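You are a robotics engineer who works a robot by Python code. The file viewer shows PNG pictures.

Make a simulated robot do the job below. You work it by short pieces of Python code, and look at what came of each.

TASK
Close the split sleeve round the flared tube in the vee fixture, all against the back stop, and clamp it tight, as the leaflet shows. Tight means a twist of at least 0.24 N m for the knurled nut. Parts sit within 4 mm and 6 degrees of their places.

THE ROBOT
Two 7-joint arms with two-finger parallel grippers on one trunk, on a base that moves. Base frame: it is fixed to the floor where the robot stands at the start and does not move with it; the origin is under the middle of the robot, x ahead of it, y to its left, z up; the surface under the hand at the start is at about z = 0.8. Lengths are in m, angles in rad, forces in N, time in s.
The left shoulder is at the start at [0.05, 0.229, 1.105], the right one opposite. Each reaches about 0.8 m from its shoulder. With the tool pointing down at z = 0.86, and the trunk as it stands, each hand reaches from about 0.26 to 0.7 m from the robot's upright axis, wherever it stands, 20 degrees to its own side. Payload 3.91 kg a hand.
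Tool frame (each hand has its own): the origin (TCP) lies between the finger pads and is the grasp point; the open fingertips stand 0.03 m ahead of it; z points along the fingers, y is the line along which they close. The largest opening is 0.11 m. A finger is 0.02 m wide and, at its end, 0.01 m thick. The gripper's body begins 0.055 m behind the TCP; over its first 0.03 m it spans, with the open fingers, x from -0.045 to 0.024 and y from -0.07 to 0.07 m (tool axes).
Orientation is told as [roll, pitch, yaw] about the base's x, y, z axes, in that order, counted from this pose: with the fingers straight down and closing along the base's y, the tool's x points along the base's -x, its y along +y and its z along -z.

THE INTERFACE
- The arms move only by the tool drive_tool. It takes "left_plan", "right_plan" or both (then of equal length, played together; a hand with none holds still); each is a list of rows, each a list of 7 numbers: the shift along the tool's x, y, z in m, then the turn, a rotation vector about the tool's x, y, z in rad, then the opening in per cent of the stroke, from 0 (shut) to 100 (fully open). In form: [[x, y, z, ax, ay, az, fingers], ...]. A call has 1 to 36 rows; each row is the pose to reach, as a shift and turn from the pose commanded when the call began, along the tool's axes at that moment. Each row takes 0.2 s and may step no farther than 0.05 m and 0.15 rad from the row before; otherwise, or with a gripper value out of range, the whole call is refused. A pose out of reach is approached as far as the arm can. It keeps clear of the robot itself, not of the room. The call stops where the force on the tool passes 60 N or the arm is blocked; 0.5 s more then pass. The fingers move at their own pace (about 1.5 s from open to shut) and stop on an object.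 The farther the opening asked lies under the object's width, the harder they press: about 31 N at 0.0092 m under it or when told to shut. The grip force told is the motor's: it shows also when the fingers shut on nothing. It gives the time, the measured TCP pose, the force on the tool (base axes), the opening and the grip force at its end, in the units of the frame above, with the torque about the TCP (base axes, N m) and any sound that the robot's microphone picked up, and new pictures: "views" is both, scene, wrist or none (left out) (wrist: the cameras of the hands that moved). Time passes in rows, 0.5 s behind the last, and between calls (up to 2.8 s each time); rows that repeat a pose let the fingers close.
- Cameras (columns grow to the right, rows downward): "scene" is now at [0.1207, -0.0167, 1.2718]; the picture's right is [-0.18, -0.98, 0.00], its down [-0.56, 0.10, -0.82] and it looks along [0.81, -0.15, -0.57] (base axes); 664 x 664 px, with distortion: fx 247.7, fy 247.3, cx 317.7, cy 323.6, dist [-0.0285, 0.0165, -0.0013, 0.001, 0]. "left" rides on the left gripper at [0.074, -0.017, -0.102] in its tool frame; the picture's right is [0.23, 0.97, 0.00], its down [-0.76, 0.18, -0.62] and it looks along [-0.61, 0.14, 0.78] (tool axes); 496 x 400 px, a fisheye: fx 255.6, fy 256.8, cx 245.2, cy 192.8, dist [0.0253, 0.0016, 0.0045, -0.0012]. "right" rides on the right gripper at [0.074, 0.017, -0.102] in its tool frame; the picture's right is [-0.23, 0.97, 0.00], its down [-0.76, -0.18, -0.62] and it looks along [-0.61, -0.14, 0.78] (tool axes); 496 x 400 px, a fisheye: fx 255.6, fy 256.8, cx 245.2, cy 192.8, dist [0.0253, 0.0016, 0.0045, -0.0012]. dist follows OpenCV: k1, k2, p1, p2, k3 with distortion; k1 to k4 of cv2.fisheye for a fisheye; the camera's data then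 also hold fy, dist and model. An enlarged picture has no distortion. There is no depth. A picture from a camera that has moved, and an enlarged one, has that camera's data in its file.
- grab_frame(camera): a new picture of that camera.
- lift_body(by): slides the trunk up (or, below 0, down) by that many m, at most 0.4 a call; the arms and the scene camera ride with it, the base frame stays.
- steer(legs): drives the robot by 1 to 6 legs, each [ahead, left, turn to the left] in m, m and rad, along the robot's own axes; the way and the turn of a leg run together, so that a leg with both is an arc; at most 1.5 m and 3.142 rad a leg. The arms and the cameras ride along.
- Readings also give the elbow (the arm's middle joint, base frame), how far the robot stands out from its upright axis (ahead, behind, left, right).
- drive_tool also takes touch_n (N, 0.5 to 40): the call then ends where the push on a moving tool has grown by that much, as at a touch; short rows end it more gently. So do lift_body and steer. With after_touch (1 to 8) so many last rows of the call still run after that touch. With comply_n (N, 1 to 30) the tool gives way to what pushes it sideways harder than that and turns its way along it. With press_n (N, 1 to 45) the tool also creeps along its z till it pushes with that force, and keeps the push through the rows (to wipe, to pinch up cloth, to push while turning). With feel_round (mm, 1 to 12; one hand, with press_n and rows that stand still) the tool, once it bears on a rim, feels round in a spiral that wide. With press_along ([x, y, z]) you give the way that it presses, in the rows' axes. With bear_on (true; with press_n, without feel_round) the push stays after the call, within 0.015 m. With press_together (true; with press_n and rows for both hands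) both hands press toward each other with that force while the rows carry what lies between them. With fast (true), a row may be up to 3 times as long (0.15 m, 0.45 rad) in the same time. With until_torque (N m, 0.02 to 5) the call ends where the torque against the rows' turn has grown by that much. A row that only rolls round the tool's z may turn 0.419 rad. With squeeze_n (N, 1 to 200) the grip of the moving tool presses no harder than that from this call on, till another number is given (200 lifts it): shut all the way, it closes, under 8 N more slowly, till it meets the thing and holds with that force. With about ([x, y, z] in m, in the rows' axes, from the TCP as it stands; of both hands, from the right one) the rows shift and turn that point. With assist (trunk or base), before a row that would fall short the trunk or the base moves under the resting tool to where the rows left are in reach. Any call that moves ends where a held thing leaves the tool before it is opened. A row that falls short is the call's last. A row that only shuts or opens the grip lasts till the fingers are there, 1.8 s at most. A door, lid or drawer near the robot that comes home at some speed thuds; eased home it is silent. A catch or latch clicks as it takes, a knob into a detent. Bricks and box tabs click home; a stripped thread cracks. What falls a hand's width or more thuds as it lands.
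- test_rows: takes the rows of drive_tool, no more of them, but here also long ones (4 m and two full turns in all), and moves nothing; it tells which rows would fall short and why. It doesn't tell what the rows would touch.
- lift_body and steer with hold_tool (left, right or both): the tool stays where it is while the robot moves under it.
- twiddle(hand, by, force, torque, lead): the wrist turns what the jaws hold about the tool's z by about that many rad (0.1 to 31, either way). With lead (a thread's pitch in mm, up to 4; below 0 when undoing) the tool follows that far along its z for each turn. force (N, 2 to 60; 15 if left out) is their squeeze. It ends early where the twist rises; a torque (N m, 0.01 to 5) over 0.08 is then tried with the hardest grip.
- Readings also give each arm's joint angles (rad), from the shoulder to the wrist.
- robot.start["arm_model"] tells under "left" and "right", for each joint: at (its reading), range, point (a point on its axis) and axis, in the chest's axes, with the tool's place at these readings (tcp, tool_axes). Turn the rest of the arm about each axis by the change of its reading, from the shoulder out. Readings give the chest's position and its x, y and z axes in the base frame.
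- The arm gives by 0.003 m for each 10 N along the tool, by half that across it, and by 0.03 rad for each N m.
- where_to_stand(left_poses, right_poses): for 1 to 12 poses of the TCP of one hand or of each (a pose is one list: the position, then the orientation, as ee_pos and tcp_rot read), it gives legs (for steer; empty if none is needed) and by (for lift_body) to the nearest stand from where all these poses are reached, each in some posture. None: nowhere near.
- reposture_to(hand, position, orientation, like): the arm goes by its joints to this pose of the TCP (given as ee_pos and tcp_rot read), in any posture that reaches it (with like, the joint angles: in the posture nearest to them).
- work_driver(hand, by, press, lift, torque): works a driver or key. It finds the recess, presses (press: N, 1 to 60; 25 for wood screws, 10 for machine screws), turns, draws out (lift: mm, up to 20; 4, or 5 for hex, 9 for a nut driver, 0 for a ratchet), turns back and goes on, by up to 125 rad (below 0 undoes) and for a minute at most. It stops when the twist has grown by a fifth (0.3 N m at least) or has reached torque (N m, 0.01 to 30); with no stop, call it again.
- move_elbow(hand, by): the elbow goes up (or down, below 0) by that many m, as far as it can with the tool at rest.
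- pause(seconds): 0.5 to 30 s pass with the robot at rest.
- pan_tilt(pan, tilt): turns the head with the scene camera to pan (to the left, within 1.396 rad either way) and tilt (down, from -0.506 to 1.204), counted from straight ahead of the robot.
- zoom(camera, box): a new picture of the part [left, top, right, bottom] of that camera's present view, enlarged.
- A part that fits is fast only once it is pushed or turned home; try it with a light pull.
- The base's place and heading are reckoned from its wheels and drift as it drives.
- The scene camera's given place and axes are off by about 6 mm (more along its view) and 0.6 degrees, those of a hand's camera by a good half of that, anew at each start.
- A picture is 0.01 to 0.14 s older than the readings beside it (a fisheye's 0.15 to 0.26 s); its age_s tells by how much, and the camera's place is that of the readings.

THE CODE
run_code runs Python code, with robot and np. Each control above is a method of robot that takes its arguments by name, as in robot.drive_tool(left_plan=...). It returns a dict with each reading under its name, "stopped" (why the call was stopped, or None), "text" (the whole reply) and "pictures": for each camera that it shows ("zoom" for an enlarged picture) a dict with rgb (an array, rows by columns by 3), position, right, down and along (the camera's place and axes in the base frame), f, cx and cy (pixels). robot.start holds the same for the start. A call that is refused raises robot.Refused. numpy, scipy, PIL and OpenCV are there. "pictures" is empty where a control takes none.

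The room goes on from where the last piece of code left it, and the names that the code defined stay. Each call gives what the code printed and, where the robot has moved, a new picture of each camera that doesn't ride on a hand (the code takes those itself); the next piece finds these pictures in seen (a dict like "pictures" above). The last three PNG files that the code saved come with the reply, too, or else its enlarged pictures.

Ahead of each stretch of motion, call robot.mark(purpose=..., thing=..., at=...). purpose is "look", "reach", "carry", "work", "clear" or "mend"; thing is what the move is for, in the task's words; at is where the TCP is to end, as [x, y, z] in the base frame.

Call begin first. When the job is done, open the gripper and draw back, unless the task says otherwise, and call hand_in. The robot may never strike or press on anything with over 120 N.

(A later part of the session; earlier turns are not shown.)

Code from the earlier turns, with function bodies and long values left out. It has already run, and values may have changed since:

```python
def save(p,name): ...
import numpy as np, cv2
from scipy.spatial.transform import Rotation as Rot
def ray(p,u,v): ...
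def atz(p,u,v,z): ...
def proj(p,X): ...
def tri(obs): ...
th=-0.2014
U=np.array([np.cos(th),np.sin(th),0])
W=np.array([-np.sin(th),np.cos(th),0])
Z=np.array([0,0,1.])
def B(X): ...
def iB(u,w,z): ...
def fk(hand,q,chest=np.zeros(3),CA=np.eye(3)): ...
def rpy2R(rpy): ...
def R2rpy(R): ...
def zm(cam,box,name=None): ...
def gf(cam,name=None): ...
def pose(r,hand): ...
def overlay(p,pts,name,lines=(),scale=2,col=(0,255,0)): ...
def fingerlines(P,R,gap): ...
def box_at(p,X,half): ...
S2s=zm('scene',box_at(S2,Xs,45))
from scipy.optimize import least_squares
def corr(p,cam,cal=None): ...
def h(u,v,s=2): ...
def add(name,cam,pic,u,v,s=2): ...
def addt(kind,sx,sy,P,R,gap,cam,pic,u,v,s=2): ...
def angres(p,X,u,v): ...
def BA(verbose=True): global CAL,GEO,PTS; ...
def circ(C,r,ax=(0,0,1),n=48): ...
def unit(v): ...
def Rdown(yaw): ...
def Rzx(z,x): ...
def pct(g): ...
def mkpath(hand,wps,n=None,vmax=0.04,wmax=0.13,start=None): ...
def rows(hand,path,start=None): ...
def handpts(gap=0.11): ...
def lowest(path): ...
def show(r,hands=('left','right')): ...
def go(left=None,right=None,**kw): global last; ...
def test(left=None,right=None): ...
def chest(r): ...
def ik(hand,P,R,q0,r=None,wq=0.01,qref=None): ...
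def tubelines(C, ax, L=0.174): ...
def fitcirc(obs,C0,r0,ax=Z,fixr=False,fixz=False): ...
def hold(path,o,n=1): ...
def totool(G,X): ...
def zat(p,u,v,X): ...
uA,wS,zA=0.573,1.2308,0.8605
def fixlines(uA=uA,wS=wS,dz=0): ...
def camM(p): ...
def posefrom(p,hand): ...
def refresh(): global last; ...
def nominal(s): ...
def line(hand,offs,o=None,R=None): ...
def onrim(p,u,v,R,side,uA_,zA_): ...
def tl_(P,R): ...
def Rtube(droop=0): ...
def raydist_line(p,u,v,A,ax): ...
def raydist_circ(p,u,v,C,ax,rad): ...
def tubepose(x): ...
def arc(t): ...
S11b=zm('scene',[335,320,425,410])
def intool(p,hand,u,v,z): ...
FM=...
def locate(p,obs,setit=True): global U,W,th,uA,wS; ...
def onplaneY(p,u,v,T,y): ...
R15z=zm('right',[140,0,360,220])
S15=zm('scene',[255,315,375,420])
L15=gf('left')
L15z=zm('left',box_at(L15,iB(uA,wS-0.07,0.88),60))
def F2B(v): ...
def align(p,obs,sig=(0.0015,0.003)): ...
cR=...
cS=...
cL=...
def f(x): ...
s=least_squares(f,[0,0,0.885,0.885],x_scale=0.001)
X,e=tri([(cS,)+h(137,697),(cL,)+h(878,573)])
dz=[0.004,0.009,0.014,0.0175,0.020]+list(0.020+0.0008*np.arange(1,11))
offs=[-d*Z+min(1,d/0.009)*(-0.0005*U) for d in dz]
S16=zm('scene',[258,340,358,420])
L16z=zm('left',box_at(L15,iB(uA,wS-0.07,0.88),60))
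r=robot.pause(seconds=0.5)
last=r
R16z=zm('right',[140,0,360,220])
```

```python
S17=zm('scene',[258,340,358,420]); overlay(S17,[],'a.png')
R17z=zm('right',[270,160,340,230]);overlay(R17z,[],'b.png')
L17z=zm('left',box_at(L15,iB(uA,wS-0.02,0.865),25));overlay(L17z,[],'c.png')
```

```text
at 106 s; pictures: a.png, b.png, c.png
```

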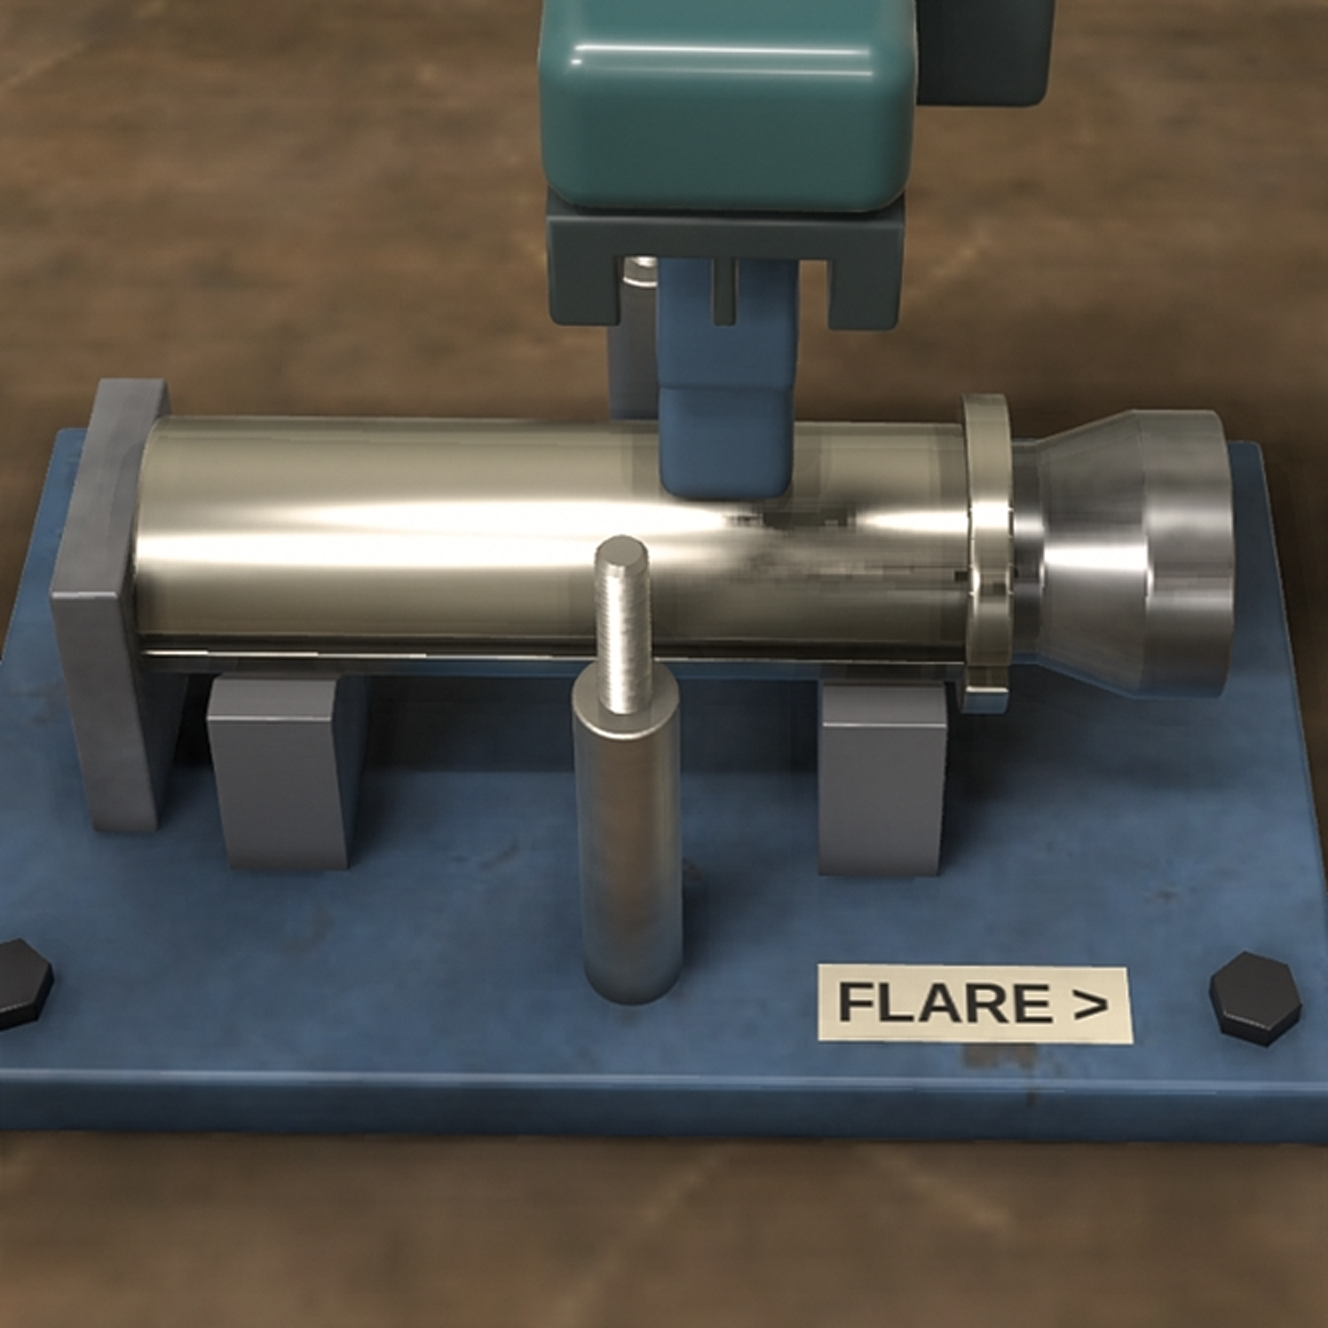

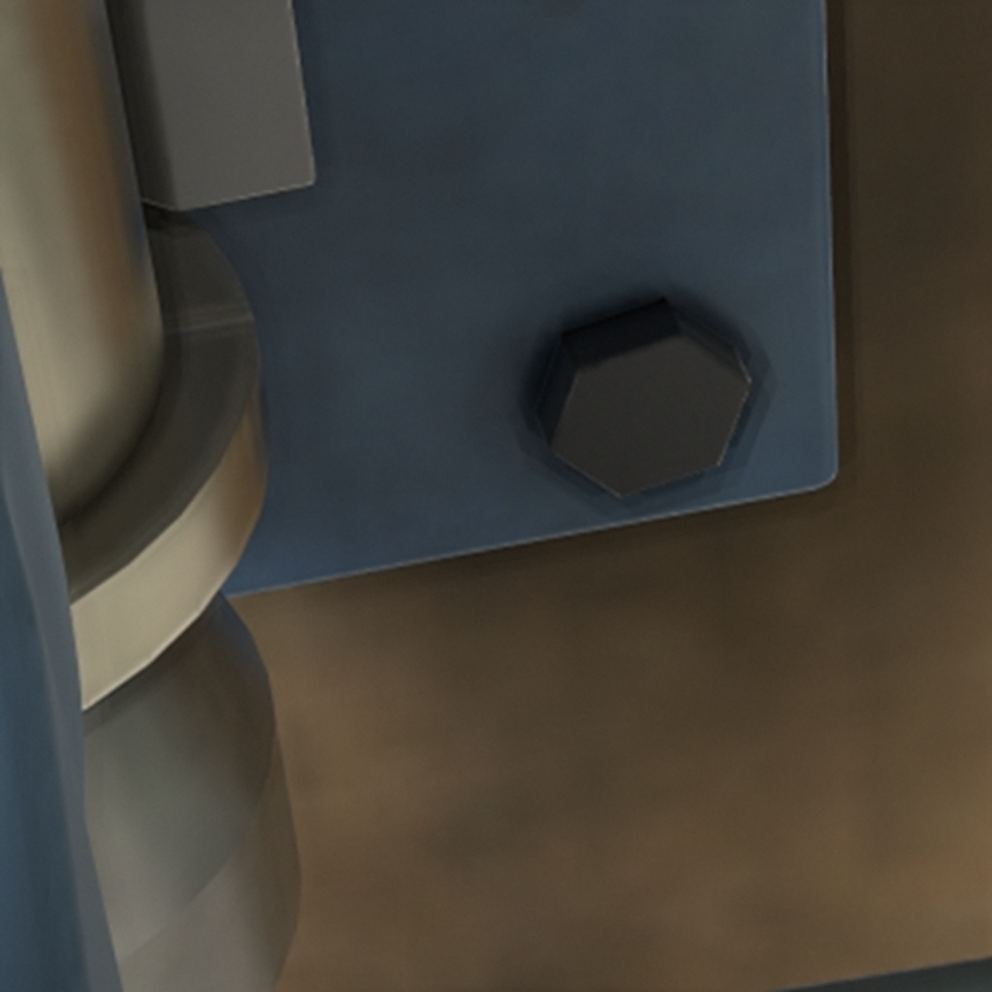

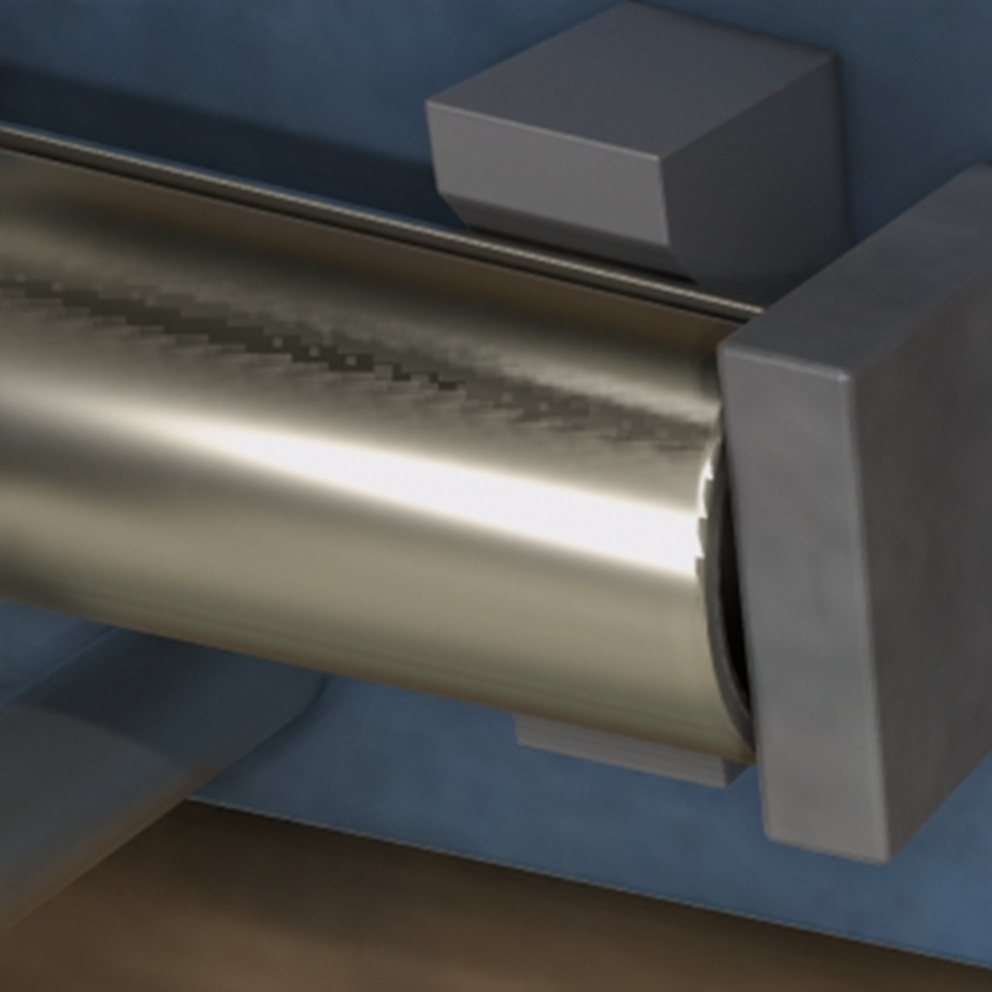

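```python
cS=align(corr(S17,'scene'),[(FM['studN'],622,553),(FM['stopN'],119,596),(FM['stopF'],165,380),(FM['v1b'],348,869),(FM['v2b'],939,876),(FM['backR'],1260,443),(FM['stopB'],158,831)])
for n,(u,v,Rr) in dict(lowCol=(1008,688,0.026),upCol=(1010,667,0.026),lowRim=(400,656,0.0209),upRim=(400,638,0.0209),upPlain=(141,633,0.0209),lowPlain=(141,653,0.0209)).items():
    X,a_=onrim(cS,*h(u,v),Rr,-1,uA,0.8605);print(n,X-[uA,wS,0.8605],a_)
# axis height from the upper silhouettes of flare (both sides)
def f(x):
    A=F2B((x[0],0,x[1]));return [raydist_line(cS,u,v,A,W)-r_ for u,v,r_ in[(1170,410,x[2]),(1180,698,x[2]),(400,419,0.0209),(500,678,0.0209)]]+[x[0]]
s=least_squares(f,[0,0.8605,0.0235],x_scale=.001);print(s.x,s.fun*1000)
cR=align(corr(R16z,'right'),[(FM['studN'],112,861),(FM['studF'],803,721),((0.0312,-0.0131,0.8545),539,107),((0.0312,-0.0328,0.8545),563,279),((-0.0312,-0.0131,0.8545),124,237),((-0.0312,-0.0328,0.8545),182,384),((0.0312,-0.1312,0.8545),638,808)])
q=dict(corr(R17z,'right'));q.update({k:cR[k] for k in('position','right','down','along')})
print(B(atz(q,*h(315,184),0.8545))-[uA,wS,0])
for u,v in[(251,310),(254,324)]:
    o,d=ray(q,*h(u,v));o=B(o);d=B(d);X=o+d*(wS-0.1337-o[1])/d[1];print(X-[uA,wS,0.8605])
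```

```text
align [-0.0682  0.1471  0.7777] [ 0.0003  0.0007 -0.0003] rms mm 0.18185064923052577
lowCol [-0.0258 -0.1409 -0.0029] -6.41947526850708
upCol [-0.0259 -0.1409  0.0023] 5.025732024306675
lowRim [-0.0207 -0.0429 -0.0029] -8.081004964376069
upRim [-0.0208 -0.0432  0.0016] 4.420504118490871
upPlain [-0.0208 -0.0017  0.0021] 5.650636077411727
lowPlain [-0.0207 -0.0012 -0.0029] -8.041201453840976
[-0.      0.8607  0.0234] [ 0.2536 -0.2536 -0.1898  0.3234 -0.0083]
align [0.5312 0.6271 0.9631] [0.0036 0.0004 0.0005] rms mm 0.31221181716091156
[ 0.0313 -0.132   0.8545]
[ 0.0262 -0.1337  0.0023]
[ 0.0261 -0.1337  0.0036]
at 106 s; pictures: none, as the robot has not moved
```

```python
def endprofile(p,c1,c2,pts,z):
    a=atz(p,*h(*c1),z);b=atz(p,*h(*c2),z);e=unit(b-a);n=np.cross(e,Z);m=(a+b)/2;out=[]
    for u,v in pts:
        o,d=ray(p,*h(u,v));X=o+d*((m-o)@n)/(d@n);out.append([(X-m)@e,X[2]-z])
    out=np.array(out);hw=np.linalg.norm(b-a)/2;allp=np.vstack([out,[[hw,0],[-hw,0]]])
    s=least_squares(lambda x:np.hypot(allp[:,0],allp[:,1]-x[0])-x[1],[0,0.021]);print('half chord',hw,'centre above rim',s.x[0],'R',s.x[1],s.fun*1000)
endprofile(corr(S11b,'scene'),(465,1181),(750,1190),[(600,1102),(540,1113),(680,1110)],0.818)
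endprofile(corr(S2s,'scene'),(967,1025),(1245,1027),[(1085,1107),(1020,1094),(1160,1093)],0.8385)
endprofile(corr(S11b,'scene'),(340,531),(634,541),[(495,434),(420,448),(570,452)],0.818)
```

```text
half chord 0.020813366584443466 centre above rim -0.0009091786379060388 R 0.02086259891215422 [-0.071   0.4339 -0.3041 -0.0294 -0.0294]
half chord 0.020626880511796928 centre above rim 0.0018410207768019538 R 0.0207270146443111 [ 0.2542 -0.8518  0.6339 -0.0181 -0.0181]
half chord 0.025778080380329783 centre above rim -0.0015718852761896097 R 0.02582701183379 [ 0.2143  0.4965 -0.7087 -0.0011 -0.0011]
at 106 s; pictures: none, as the robot has not moved
```

```python
Pm,Rm=pose(last,'right')
Pc=iB(0.5499,1.1428,0.8935);Rc_=rpy2R([0.001,0.004,th-1.5704])   # commanded pose, below the measured one
last=dict(last);last['right_ee_pos']=Pc;last['right_tcp_rot']=R2rpy(Rc_)
pr=mkpath('right',[(Pc+0.075*Z,Rc_,10),(iB(0.52,1.06,1.02),Rdown(-1.1),25),(iB(0.47,0.90,1.07),Rdown(0),45)],n=17)
robot.mark(purpose='clear',thing='upper sleeve half',at=iB(0.47,0.90,1.07).tolist())
test(right=pr);print(lowest(pr))
r=go(right=pr)
refresh()
Pst2=iB(uA,wS-0.081,0.9555)
pl=mkpath('left',[(Pst2+0.04*Z+0.03*W,Rdown(0),0),(Pst2,Rdown(0),0)],n=11)
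test(left=pl)
robot.mark(purpose='carry',thing='clamp strap',at=iB(uA,wS-0.081,0.914).tolist())
r=go(left=pl)
L18=gf('left');L18z=zm('left',[100,10,400,240]);overlay(corr(L18z,'left'),[],'a.png',fixlines(uA,wS))
S18=zm('scene',[258,315,358,415]); overlay(corr(S18,'scene'),[],'b.png',fixlines(uA,wS))
R18=gf('right');R18z=zm('right',box_at(R18,iB(uA,wS-0.09,0.9),50));overlay(corr(R18z,'right'),[],'c.png',fixlines(uA,wS))
```

```text
every row is in reach
[[0.538, 1.133, 0.877], [0.536, 1.133, 0.907], [0.533, 1.133, 0.938], [0.529, 1.121, 0.956], [0.52, 1.095, 0.971], [0.51, 1.064, 0.982], [0.512, 1.043, 0.991], [0.506, 1.022, 0.999], [0.501, 1.002, 1.007], [0.496, 0.981, 1.014], [0.492, 0.962, 1.021], [0.489, 0.943, 1.028], [0.486, 0.925, 1.033], [0.483, 0.907, 1.037], [0.481, 0.891, 1.039], [0.48, 0.88, 1.04], [0.48, 0.875, 1.04]]
stopped: None clock 110.2
right B [0.4733 0.8989 1.0719] rpy [-0.005  -0.003   0.0046] F [-0.1, -0.6, -0.1] T [-0.02, -0.03, 0.01] gap 0.0491 grip 0.0 q [2.121, 0.93, -1.752, 1.888, -1.187, 1.721, -2.187]
["right joints allow a turn about the tool's z of: [5.411, -0.873]"]
left [0.474  1.3945 1.0705] [-0.0009  0.0039  0.0131]
right [0.4736 0.8985 1.0706] [-0.0041 -0.0047  0.0039]
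every row is in reach
stopped: None clock 112.8
left B [0.5538 1.1593 0.9562] rpy [ 0.003  -0.002   0.0076] F [0.2, -1.2, -3.2] T [0.0, 0.05, 0.04] gap 0.0258 grip 30.8 q [1.682, 0.264, -1.609, 1.422, -1.466, 1.58, -1.983]
["left joints allow a turn about the tool's z of: [0.873, -5.061]"]
at 113 s; pictures: scene, a.png, b.png, c.png
```

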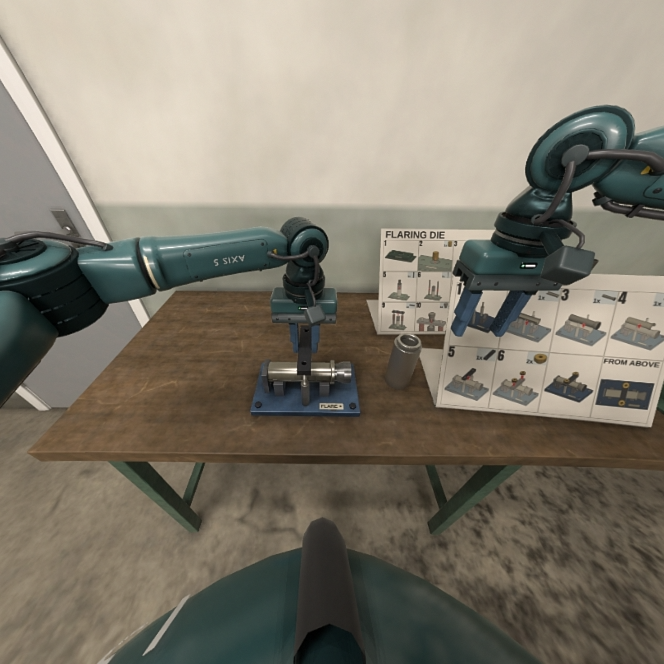

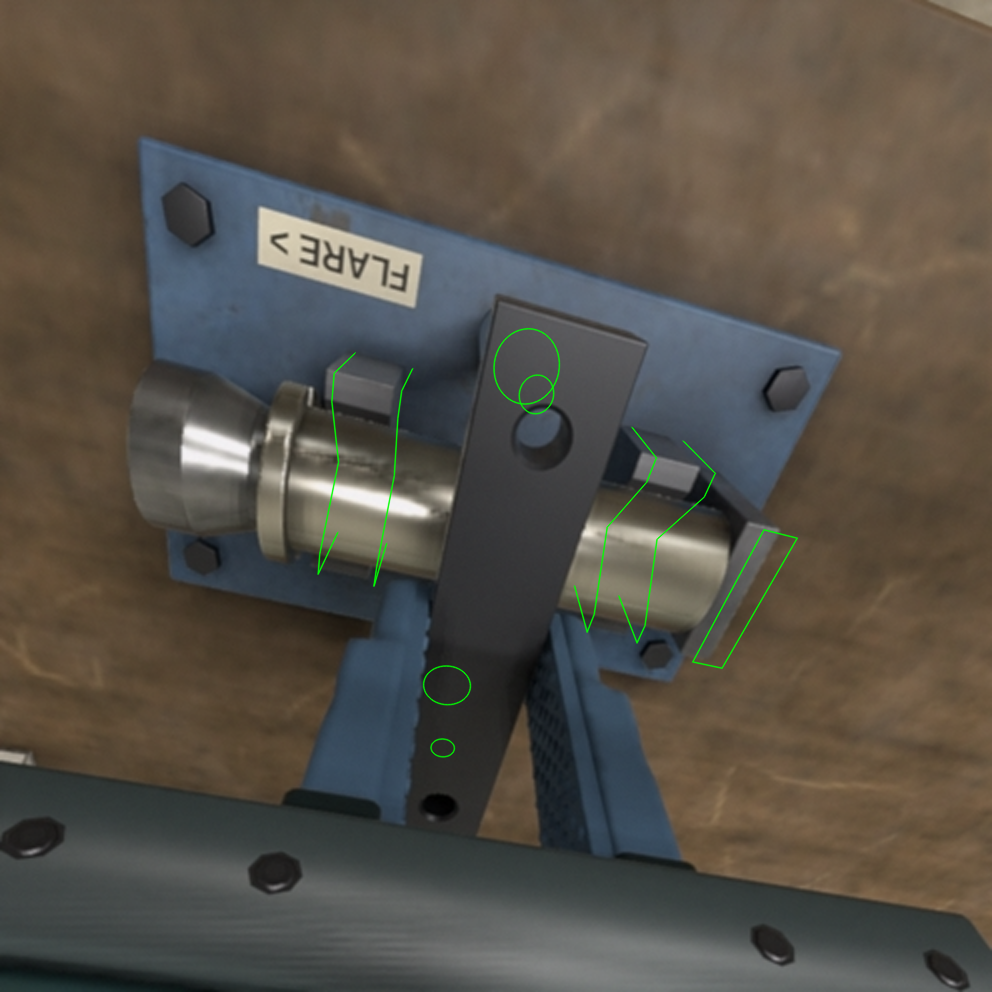

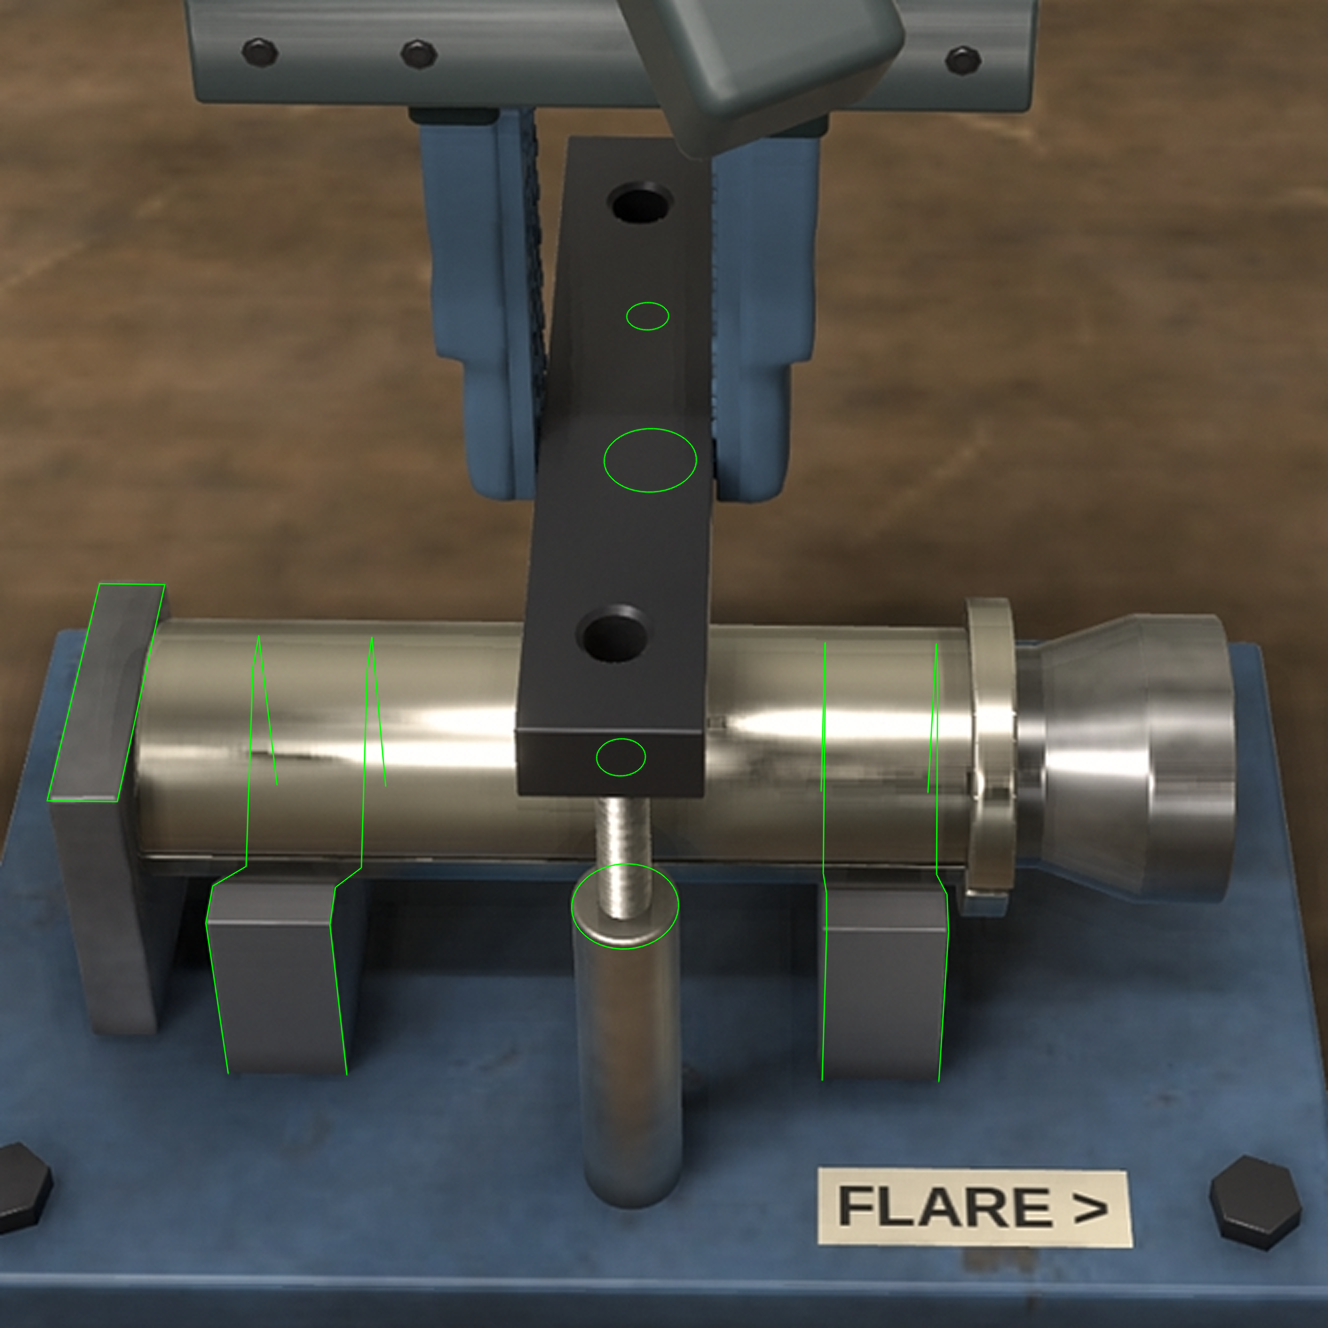

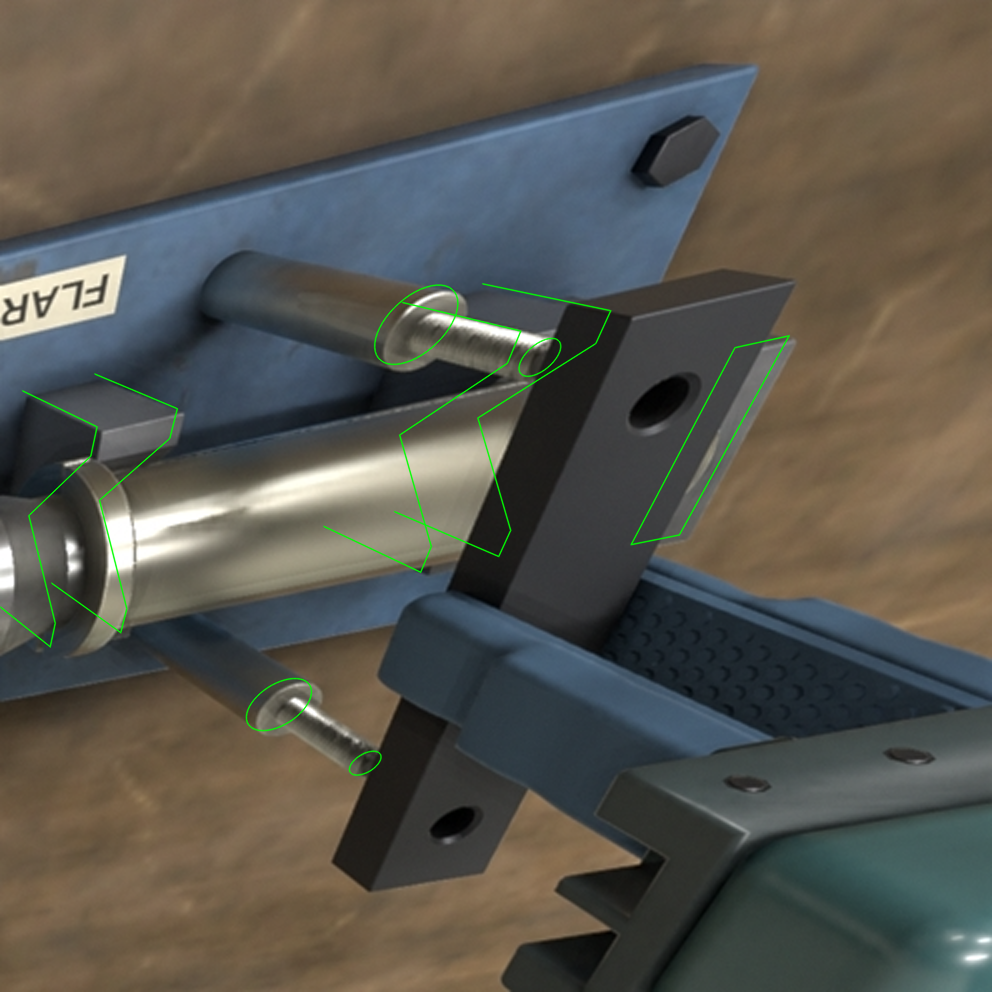

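```python
# more fixture points, from the well-fitted scene view
cS17=align(corr(S17,'scene'),[(FM['studN'],622,553),(FM['stopN'],119,596),(FM['stopF'],165,380),(FM['v1b'],348,869),(FM['v2b'],939,876),(FM['backR'],1260,443),(FM['stopB'],158,831)])
def toF(X): return tuple(B(X)-[uA,wS,0])
FM['labNL']=toF(atz(cS17,*h(818,1040),0.816));FM['labNR']=toF(atz(cS17,*h(1134,1044),0.816));FM['labFL']=toF(atz(cS17,*h(818,964),0.816));FM['labFR']=toF(atz(cS17,*h(1127,968),0.816))
FM.update(v2NR=(-0.0312,-0.1312,0.8545),v2NL=(-0.0312,-0.1118,0.8545),v1NR=(-0.0312,-0.0328,0.8545),v1NL=(-0.0312,-0.0131,0.8545),shN=(-0.0485,-0.081,0.8812),shF=(0.0485,-0.081,0.8812),stopNo=(-0.0236,0.011,0.8745),stopFo=(0.024,0.011,0.8745))
print({k:np.round(FM[k],4) for k in('labNL','labNR','labFL','labFR')})
cS=align(corr(S18,'scene'),[(FM['stopN'],120,798),(FM['stopF'],165,581),(FM['v1b'],348,1073),(FM['v2b'],940,1079),(FM['backR'],1260,645),(FM['labNL'],818,1244),(FM['labNR'],1134,1248),(FM['shN'],626,903)])
cL=align(corr(L18z,'left'),[(FM['labNR'],258,207),(FM['labNL'],424,256),(FM['labFR'],258,264),(FM['labFL'],415,308),(FM['v2NR'],327,372),(FM['v2NL'],393,387),(FM['v1NR'],640,454),(FM['v1NL'],699,468),(FM['stopN'],748,521),(FM['stopNo'],779,529),(FM['backR'],169,577)],sig=(0.003,0.005))
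cR=align(corr(R18z,'right'),[(FM['labNL'],126,255),(FM['labFL'],113,314),(FM['v2NL'],184,413),(FM['v2NR'],102,431),(FM['shN'],423,329),(FM['shF'],286,708),(FM['stopNo'],796,339)])
for n,l,k in(('near',[(cS,613,634),(cL,542,436),(cR,664,404)],'studN'),('far',[(cS,640,202),(cL,438,807),(cR,456,825)],'studF')):
    for sub in([0,1,2],[0,2],[0,1],[1,2]):
        X,e=tri([(l[i][0],)+h(*l[i][1:]) for i in sub]);print(n,sub,(np.array(toF(X))-FM[k])*1000,np.array(e)*1000)
overlay(corr(L18,'left'),[],'a.png',fixlines(uA,wS))
print(B(posefrom(L18,'left')[0]),R2rpy(posefrom(L18,'left')[1])-[0,0,th])
```

```text
align [-0.0682  0.1471  0.7777] [ 0.0003  0.0007 -0.0003] rms mm 0.18185064923052577
{'labNL': array([-0.0625, -0.111 ,  0.816 ]), 'labNR': array([-0.0626, -0.1613,  0.816 ]), 'labFL': array([-0.0485, -0.1111,  0.816 ]), 'labFR': array([-0.0486, -0.1613,  0.816 ])}
align [-0.7561  0.4626  0.1646] [-0.0011 -0.0002  0.0002] rms mm 0.16127249031091384
align [-0.0124  1.7016  6.0943] [0.0066 0.0031 0.0003] rms mm 0.44582644691081197
align [-0.5842 -1.0355 -0.4771] [ 0.0021  0.0044 -0.0035] rms mm 0.37010679724487894
near [0, 1, 2] [ 2.7623  2.3128 23.5023] [1.7106 1.0714 0.7917]
near [0, 2] [ 1.9981  1.2722 24.2946] [1.1085 1.1085]
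near [0, 1] [ 3.2035  2.3038 21.8994] [1.2974 1.2974]
near [1, 2] [ 3.2885  3.3095 23.4585] [0.2108 0.2108]
far [0, 1, 2] [ 2.7473  2.2223 24.5174] [2.193  2.088  0.2437]
far [0, 2] [ 1.2963  1.3707 24.5674] [1.0886 1.0886]
far [0, 1] [16.0354  3.4566 12.665 ] [1.8378 1.8378]
far [1, 2] [ 3.7901  3.0466 24.8057] [0.9738 0.9738]
[0.5548 1.16   0.955 ] [ 0.0036 -0.0035  0.004 ]
at 113 s; pictures: a.png
```

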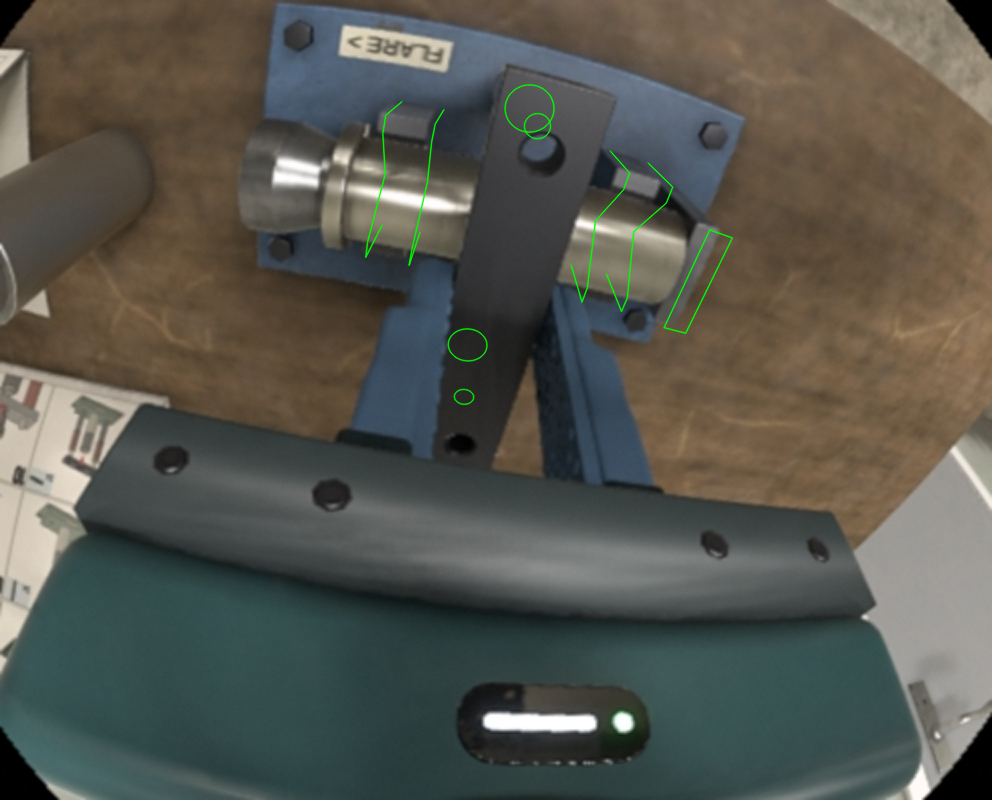

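```python
L18z=zm('left',[100,10,400,240]);overlay(corr(L18z,'left'),[],'a.png',fixlines(uA,wS))
S18=zm('scene',[258,315,358,415]); overlay(corr(S18,'scene'),[],'b.png',fixlines(uA,wS))
R18z=zm('right',box_at(R18,iB(uA,wS-0.09,0.9),50));overlay(corr(R18z,'right'),[],'c.png',fixlines(uA,wS))
print(B(posefrom(L18z,'left')[0]),R2rpy(posefrom(L18z,'left')[1])-[0,0,th],L18z['age_s'])
```

```text
[0.5548 1.16   0.955 ] [ 0.0036 -0.0035  0.004 ] 0.246
at 113 s; pictures: a.png, b.png, c.png
```

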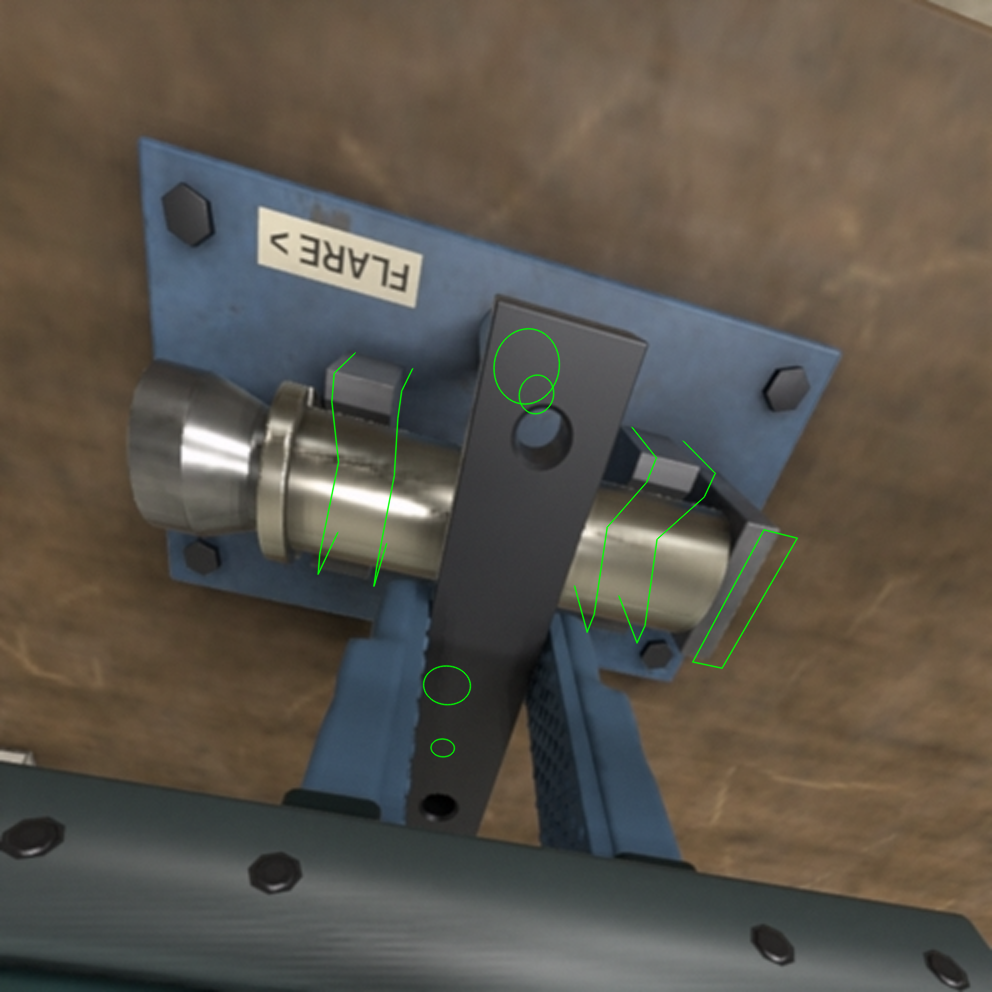

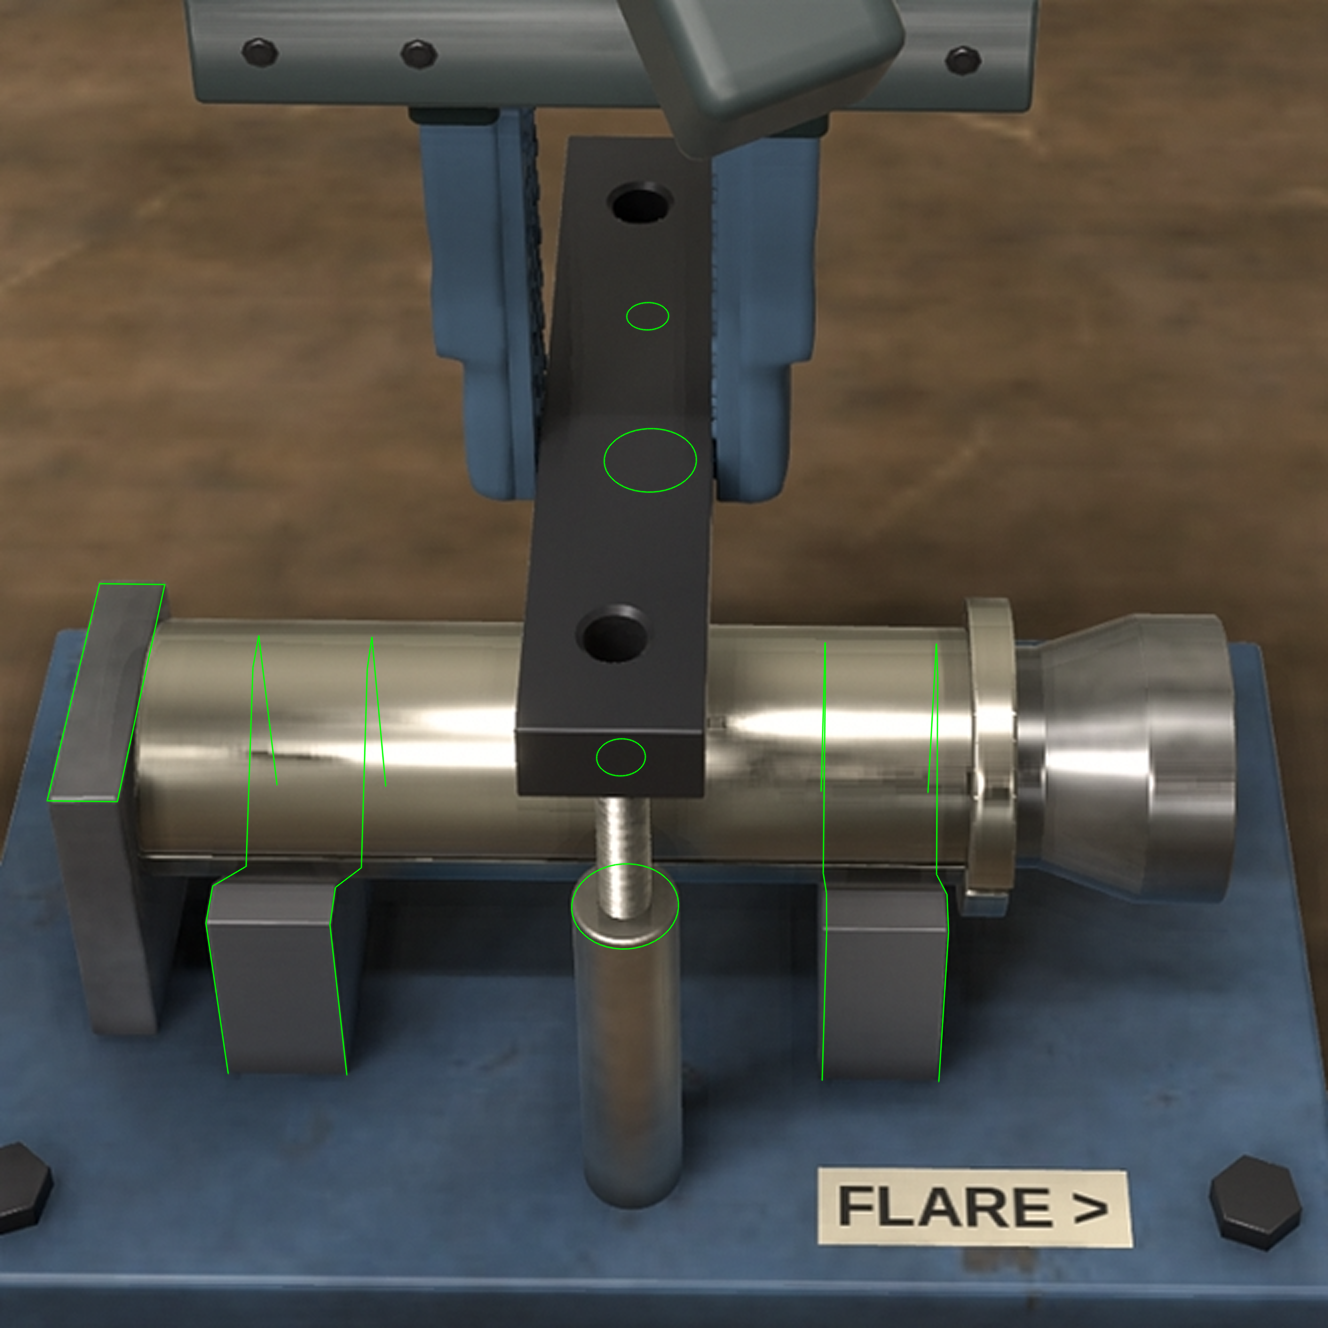

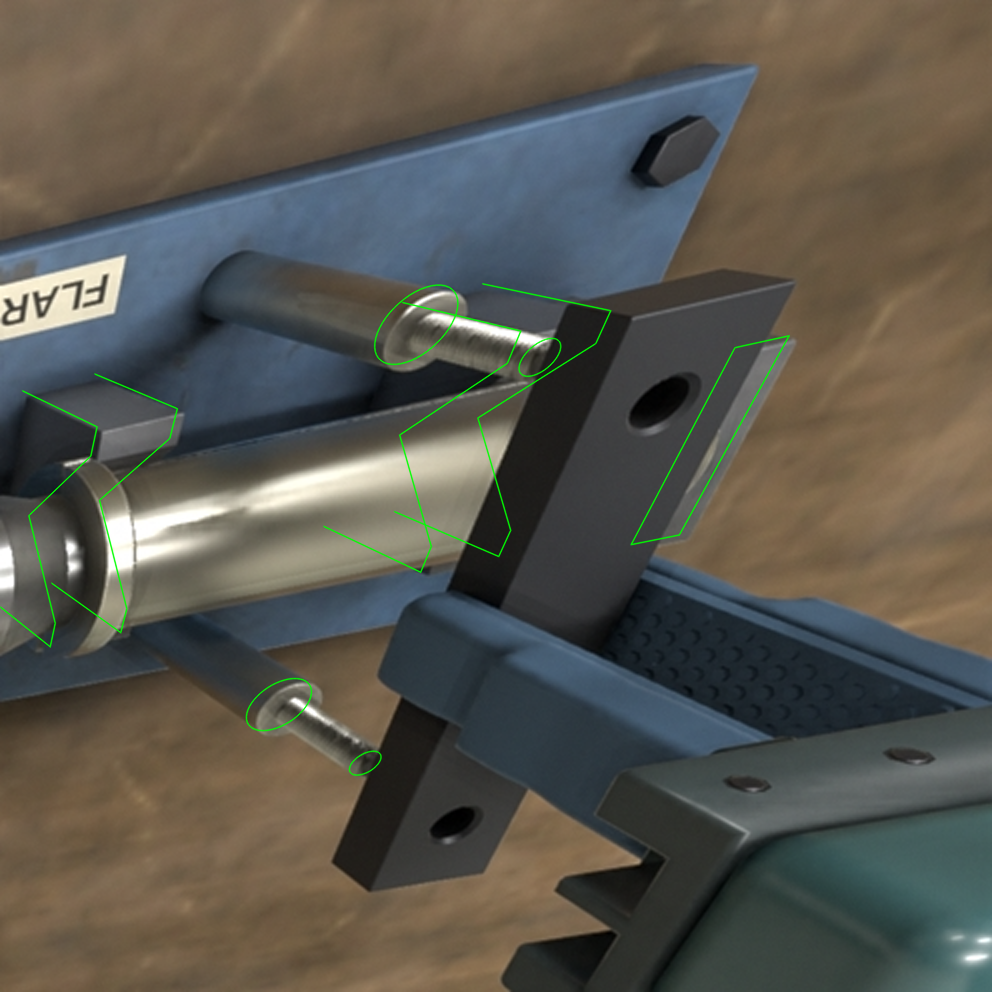

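```python
r=robot.pause(seconds=0.5);last=r;show(r,['left'])
L18z=zm('left',[100,10,400,240]);overlay(corr(L18z,'left'),[],'a.png',fixlines(uA,wS))
S18=zm('scene',[258,315,358,415]); overlay(corr(S18,'scene'),[],'b.png',fixlines(uA,wS))
R18z=zm('right',box_at(R18,iB(uA,wS-0.09,0.9),50));overlay(corr(R18z,'right'),[],'c.png',fixlines(uA,wS))
print(B(posefrom(L18z,'left')[0]),R2rpy(posefrom(L18z,'left')[1])-[0,0,th],L18z['age_s'])
```

```text
stopped: None clock 113.3
left B [0.5536 1.1594 0.9566] rpy [ 0.001  -0.002   0.0056] F [-0.2, 0.3, -2.6] T [-0.01, 0.01, 0.05] gap 0.0258 grip 30.2 q [1.682, 0.264, -1.607, 1.424, -1.466, 1.581, -1.983]
['left_mean force: [-0.36, 0.16, -3.08]', 'right_mean force: [0.1, -0.14, 0.09]']
[0.5545 1.16   0.9555] [ 0.0028 -0.0034  0.0032] 0.225
at 113 s; pictures: scene, a.png, b.png, c.png
```

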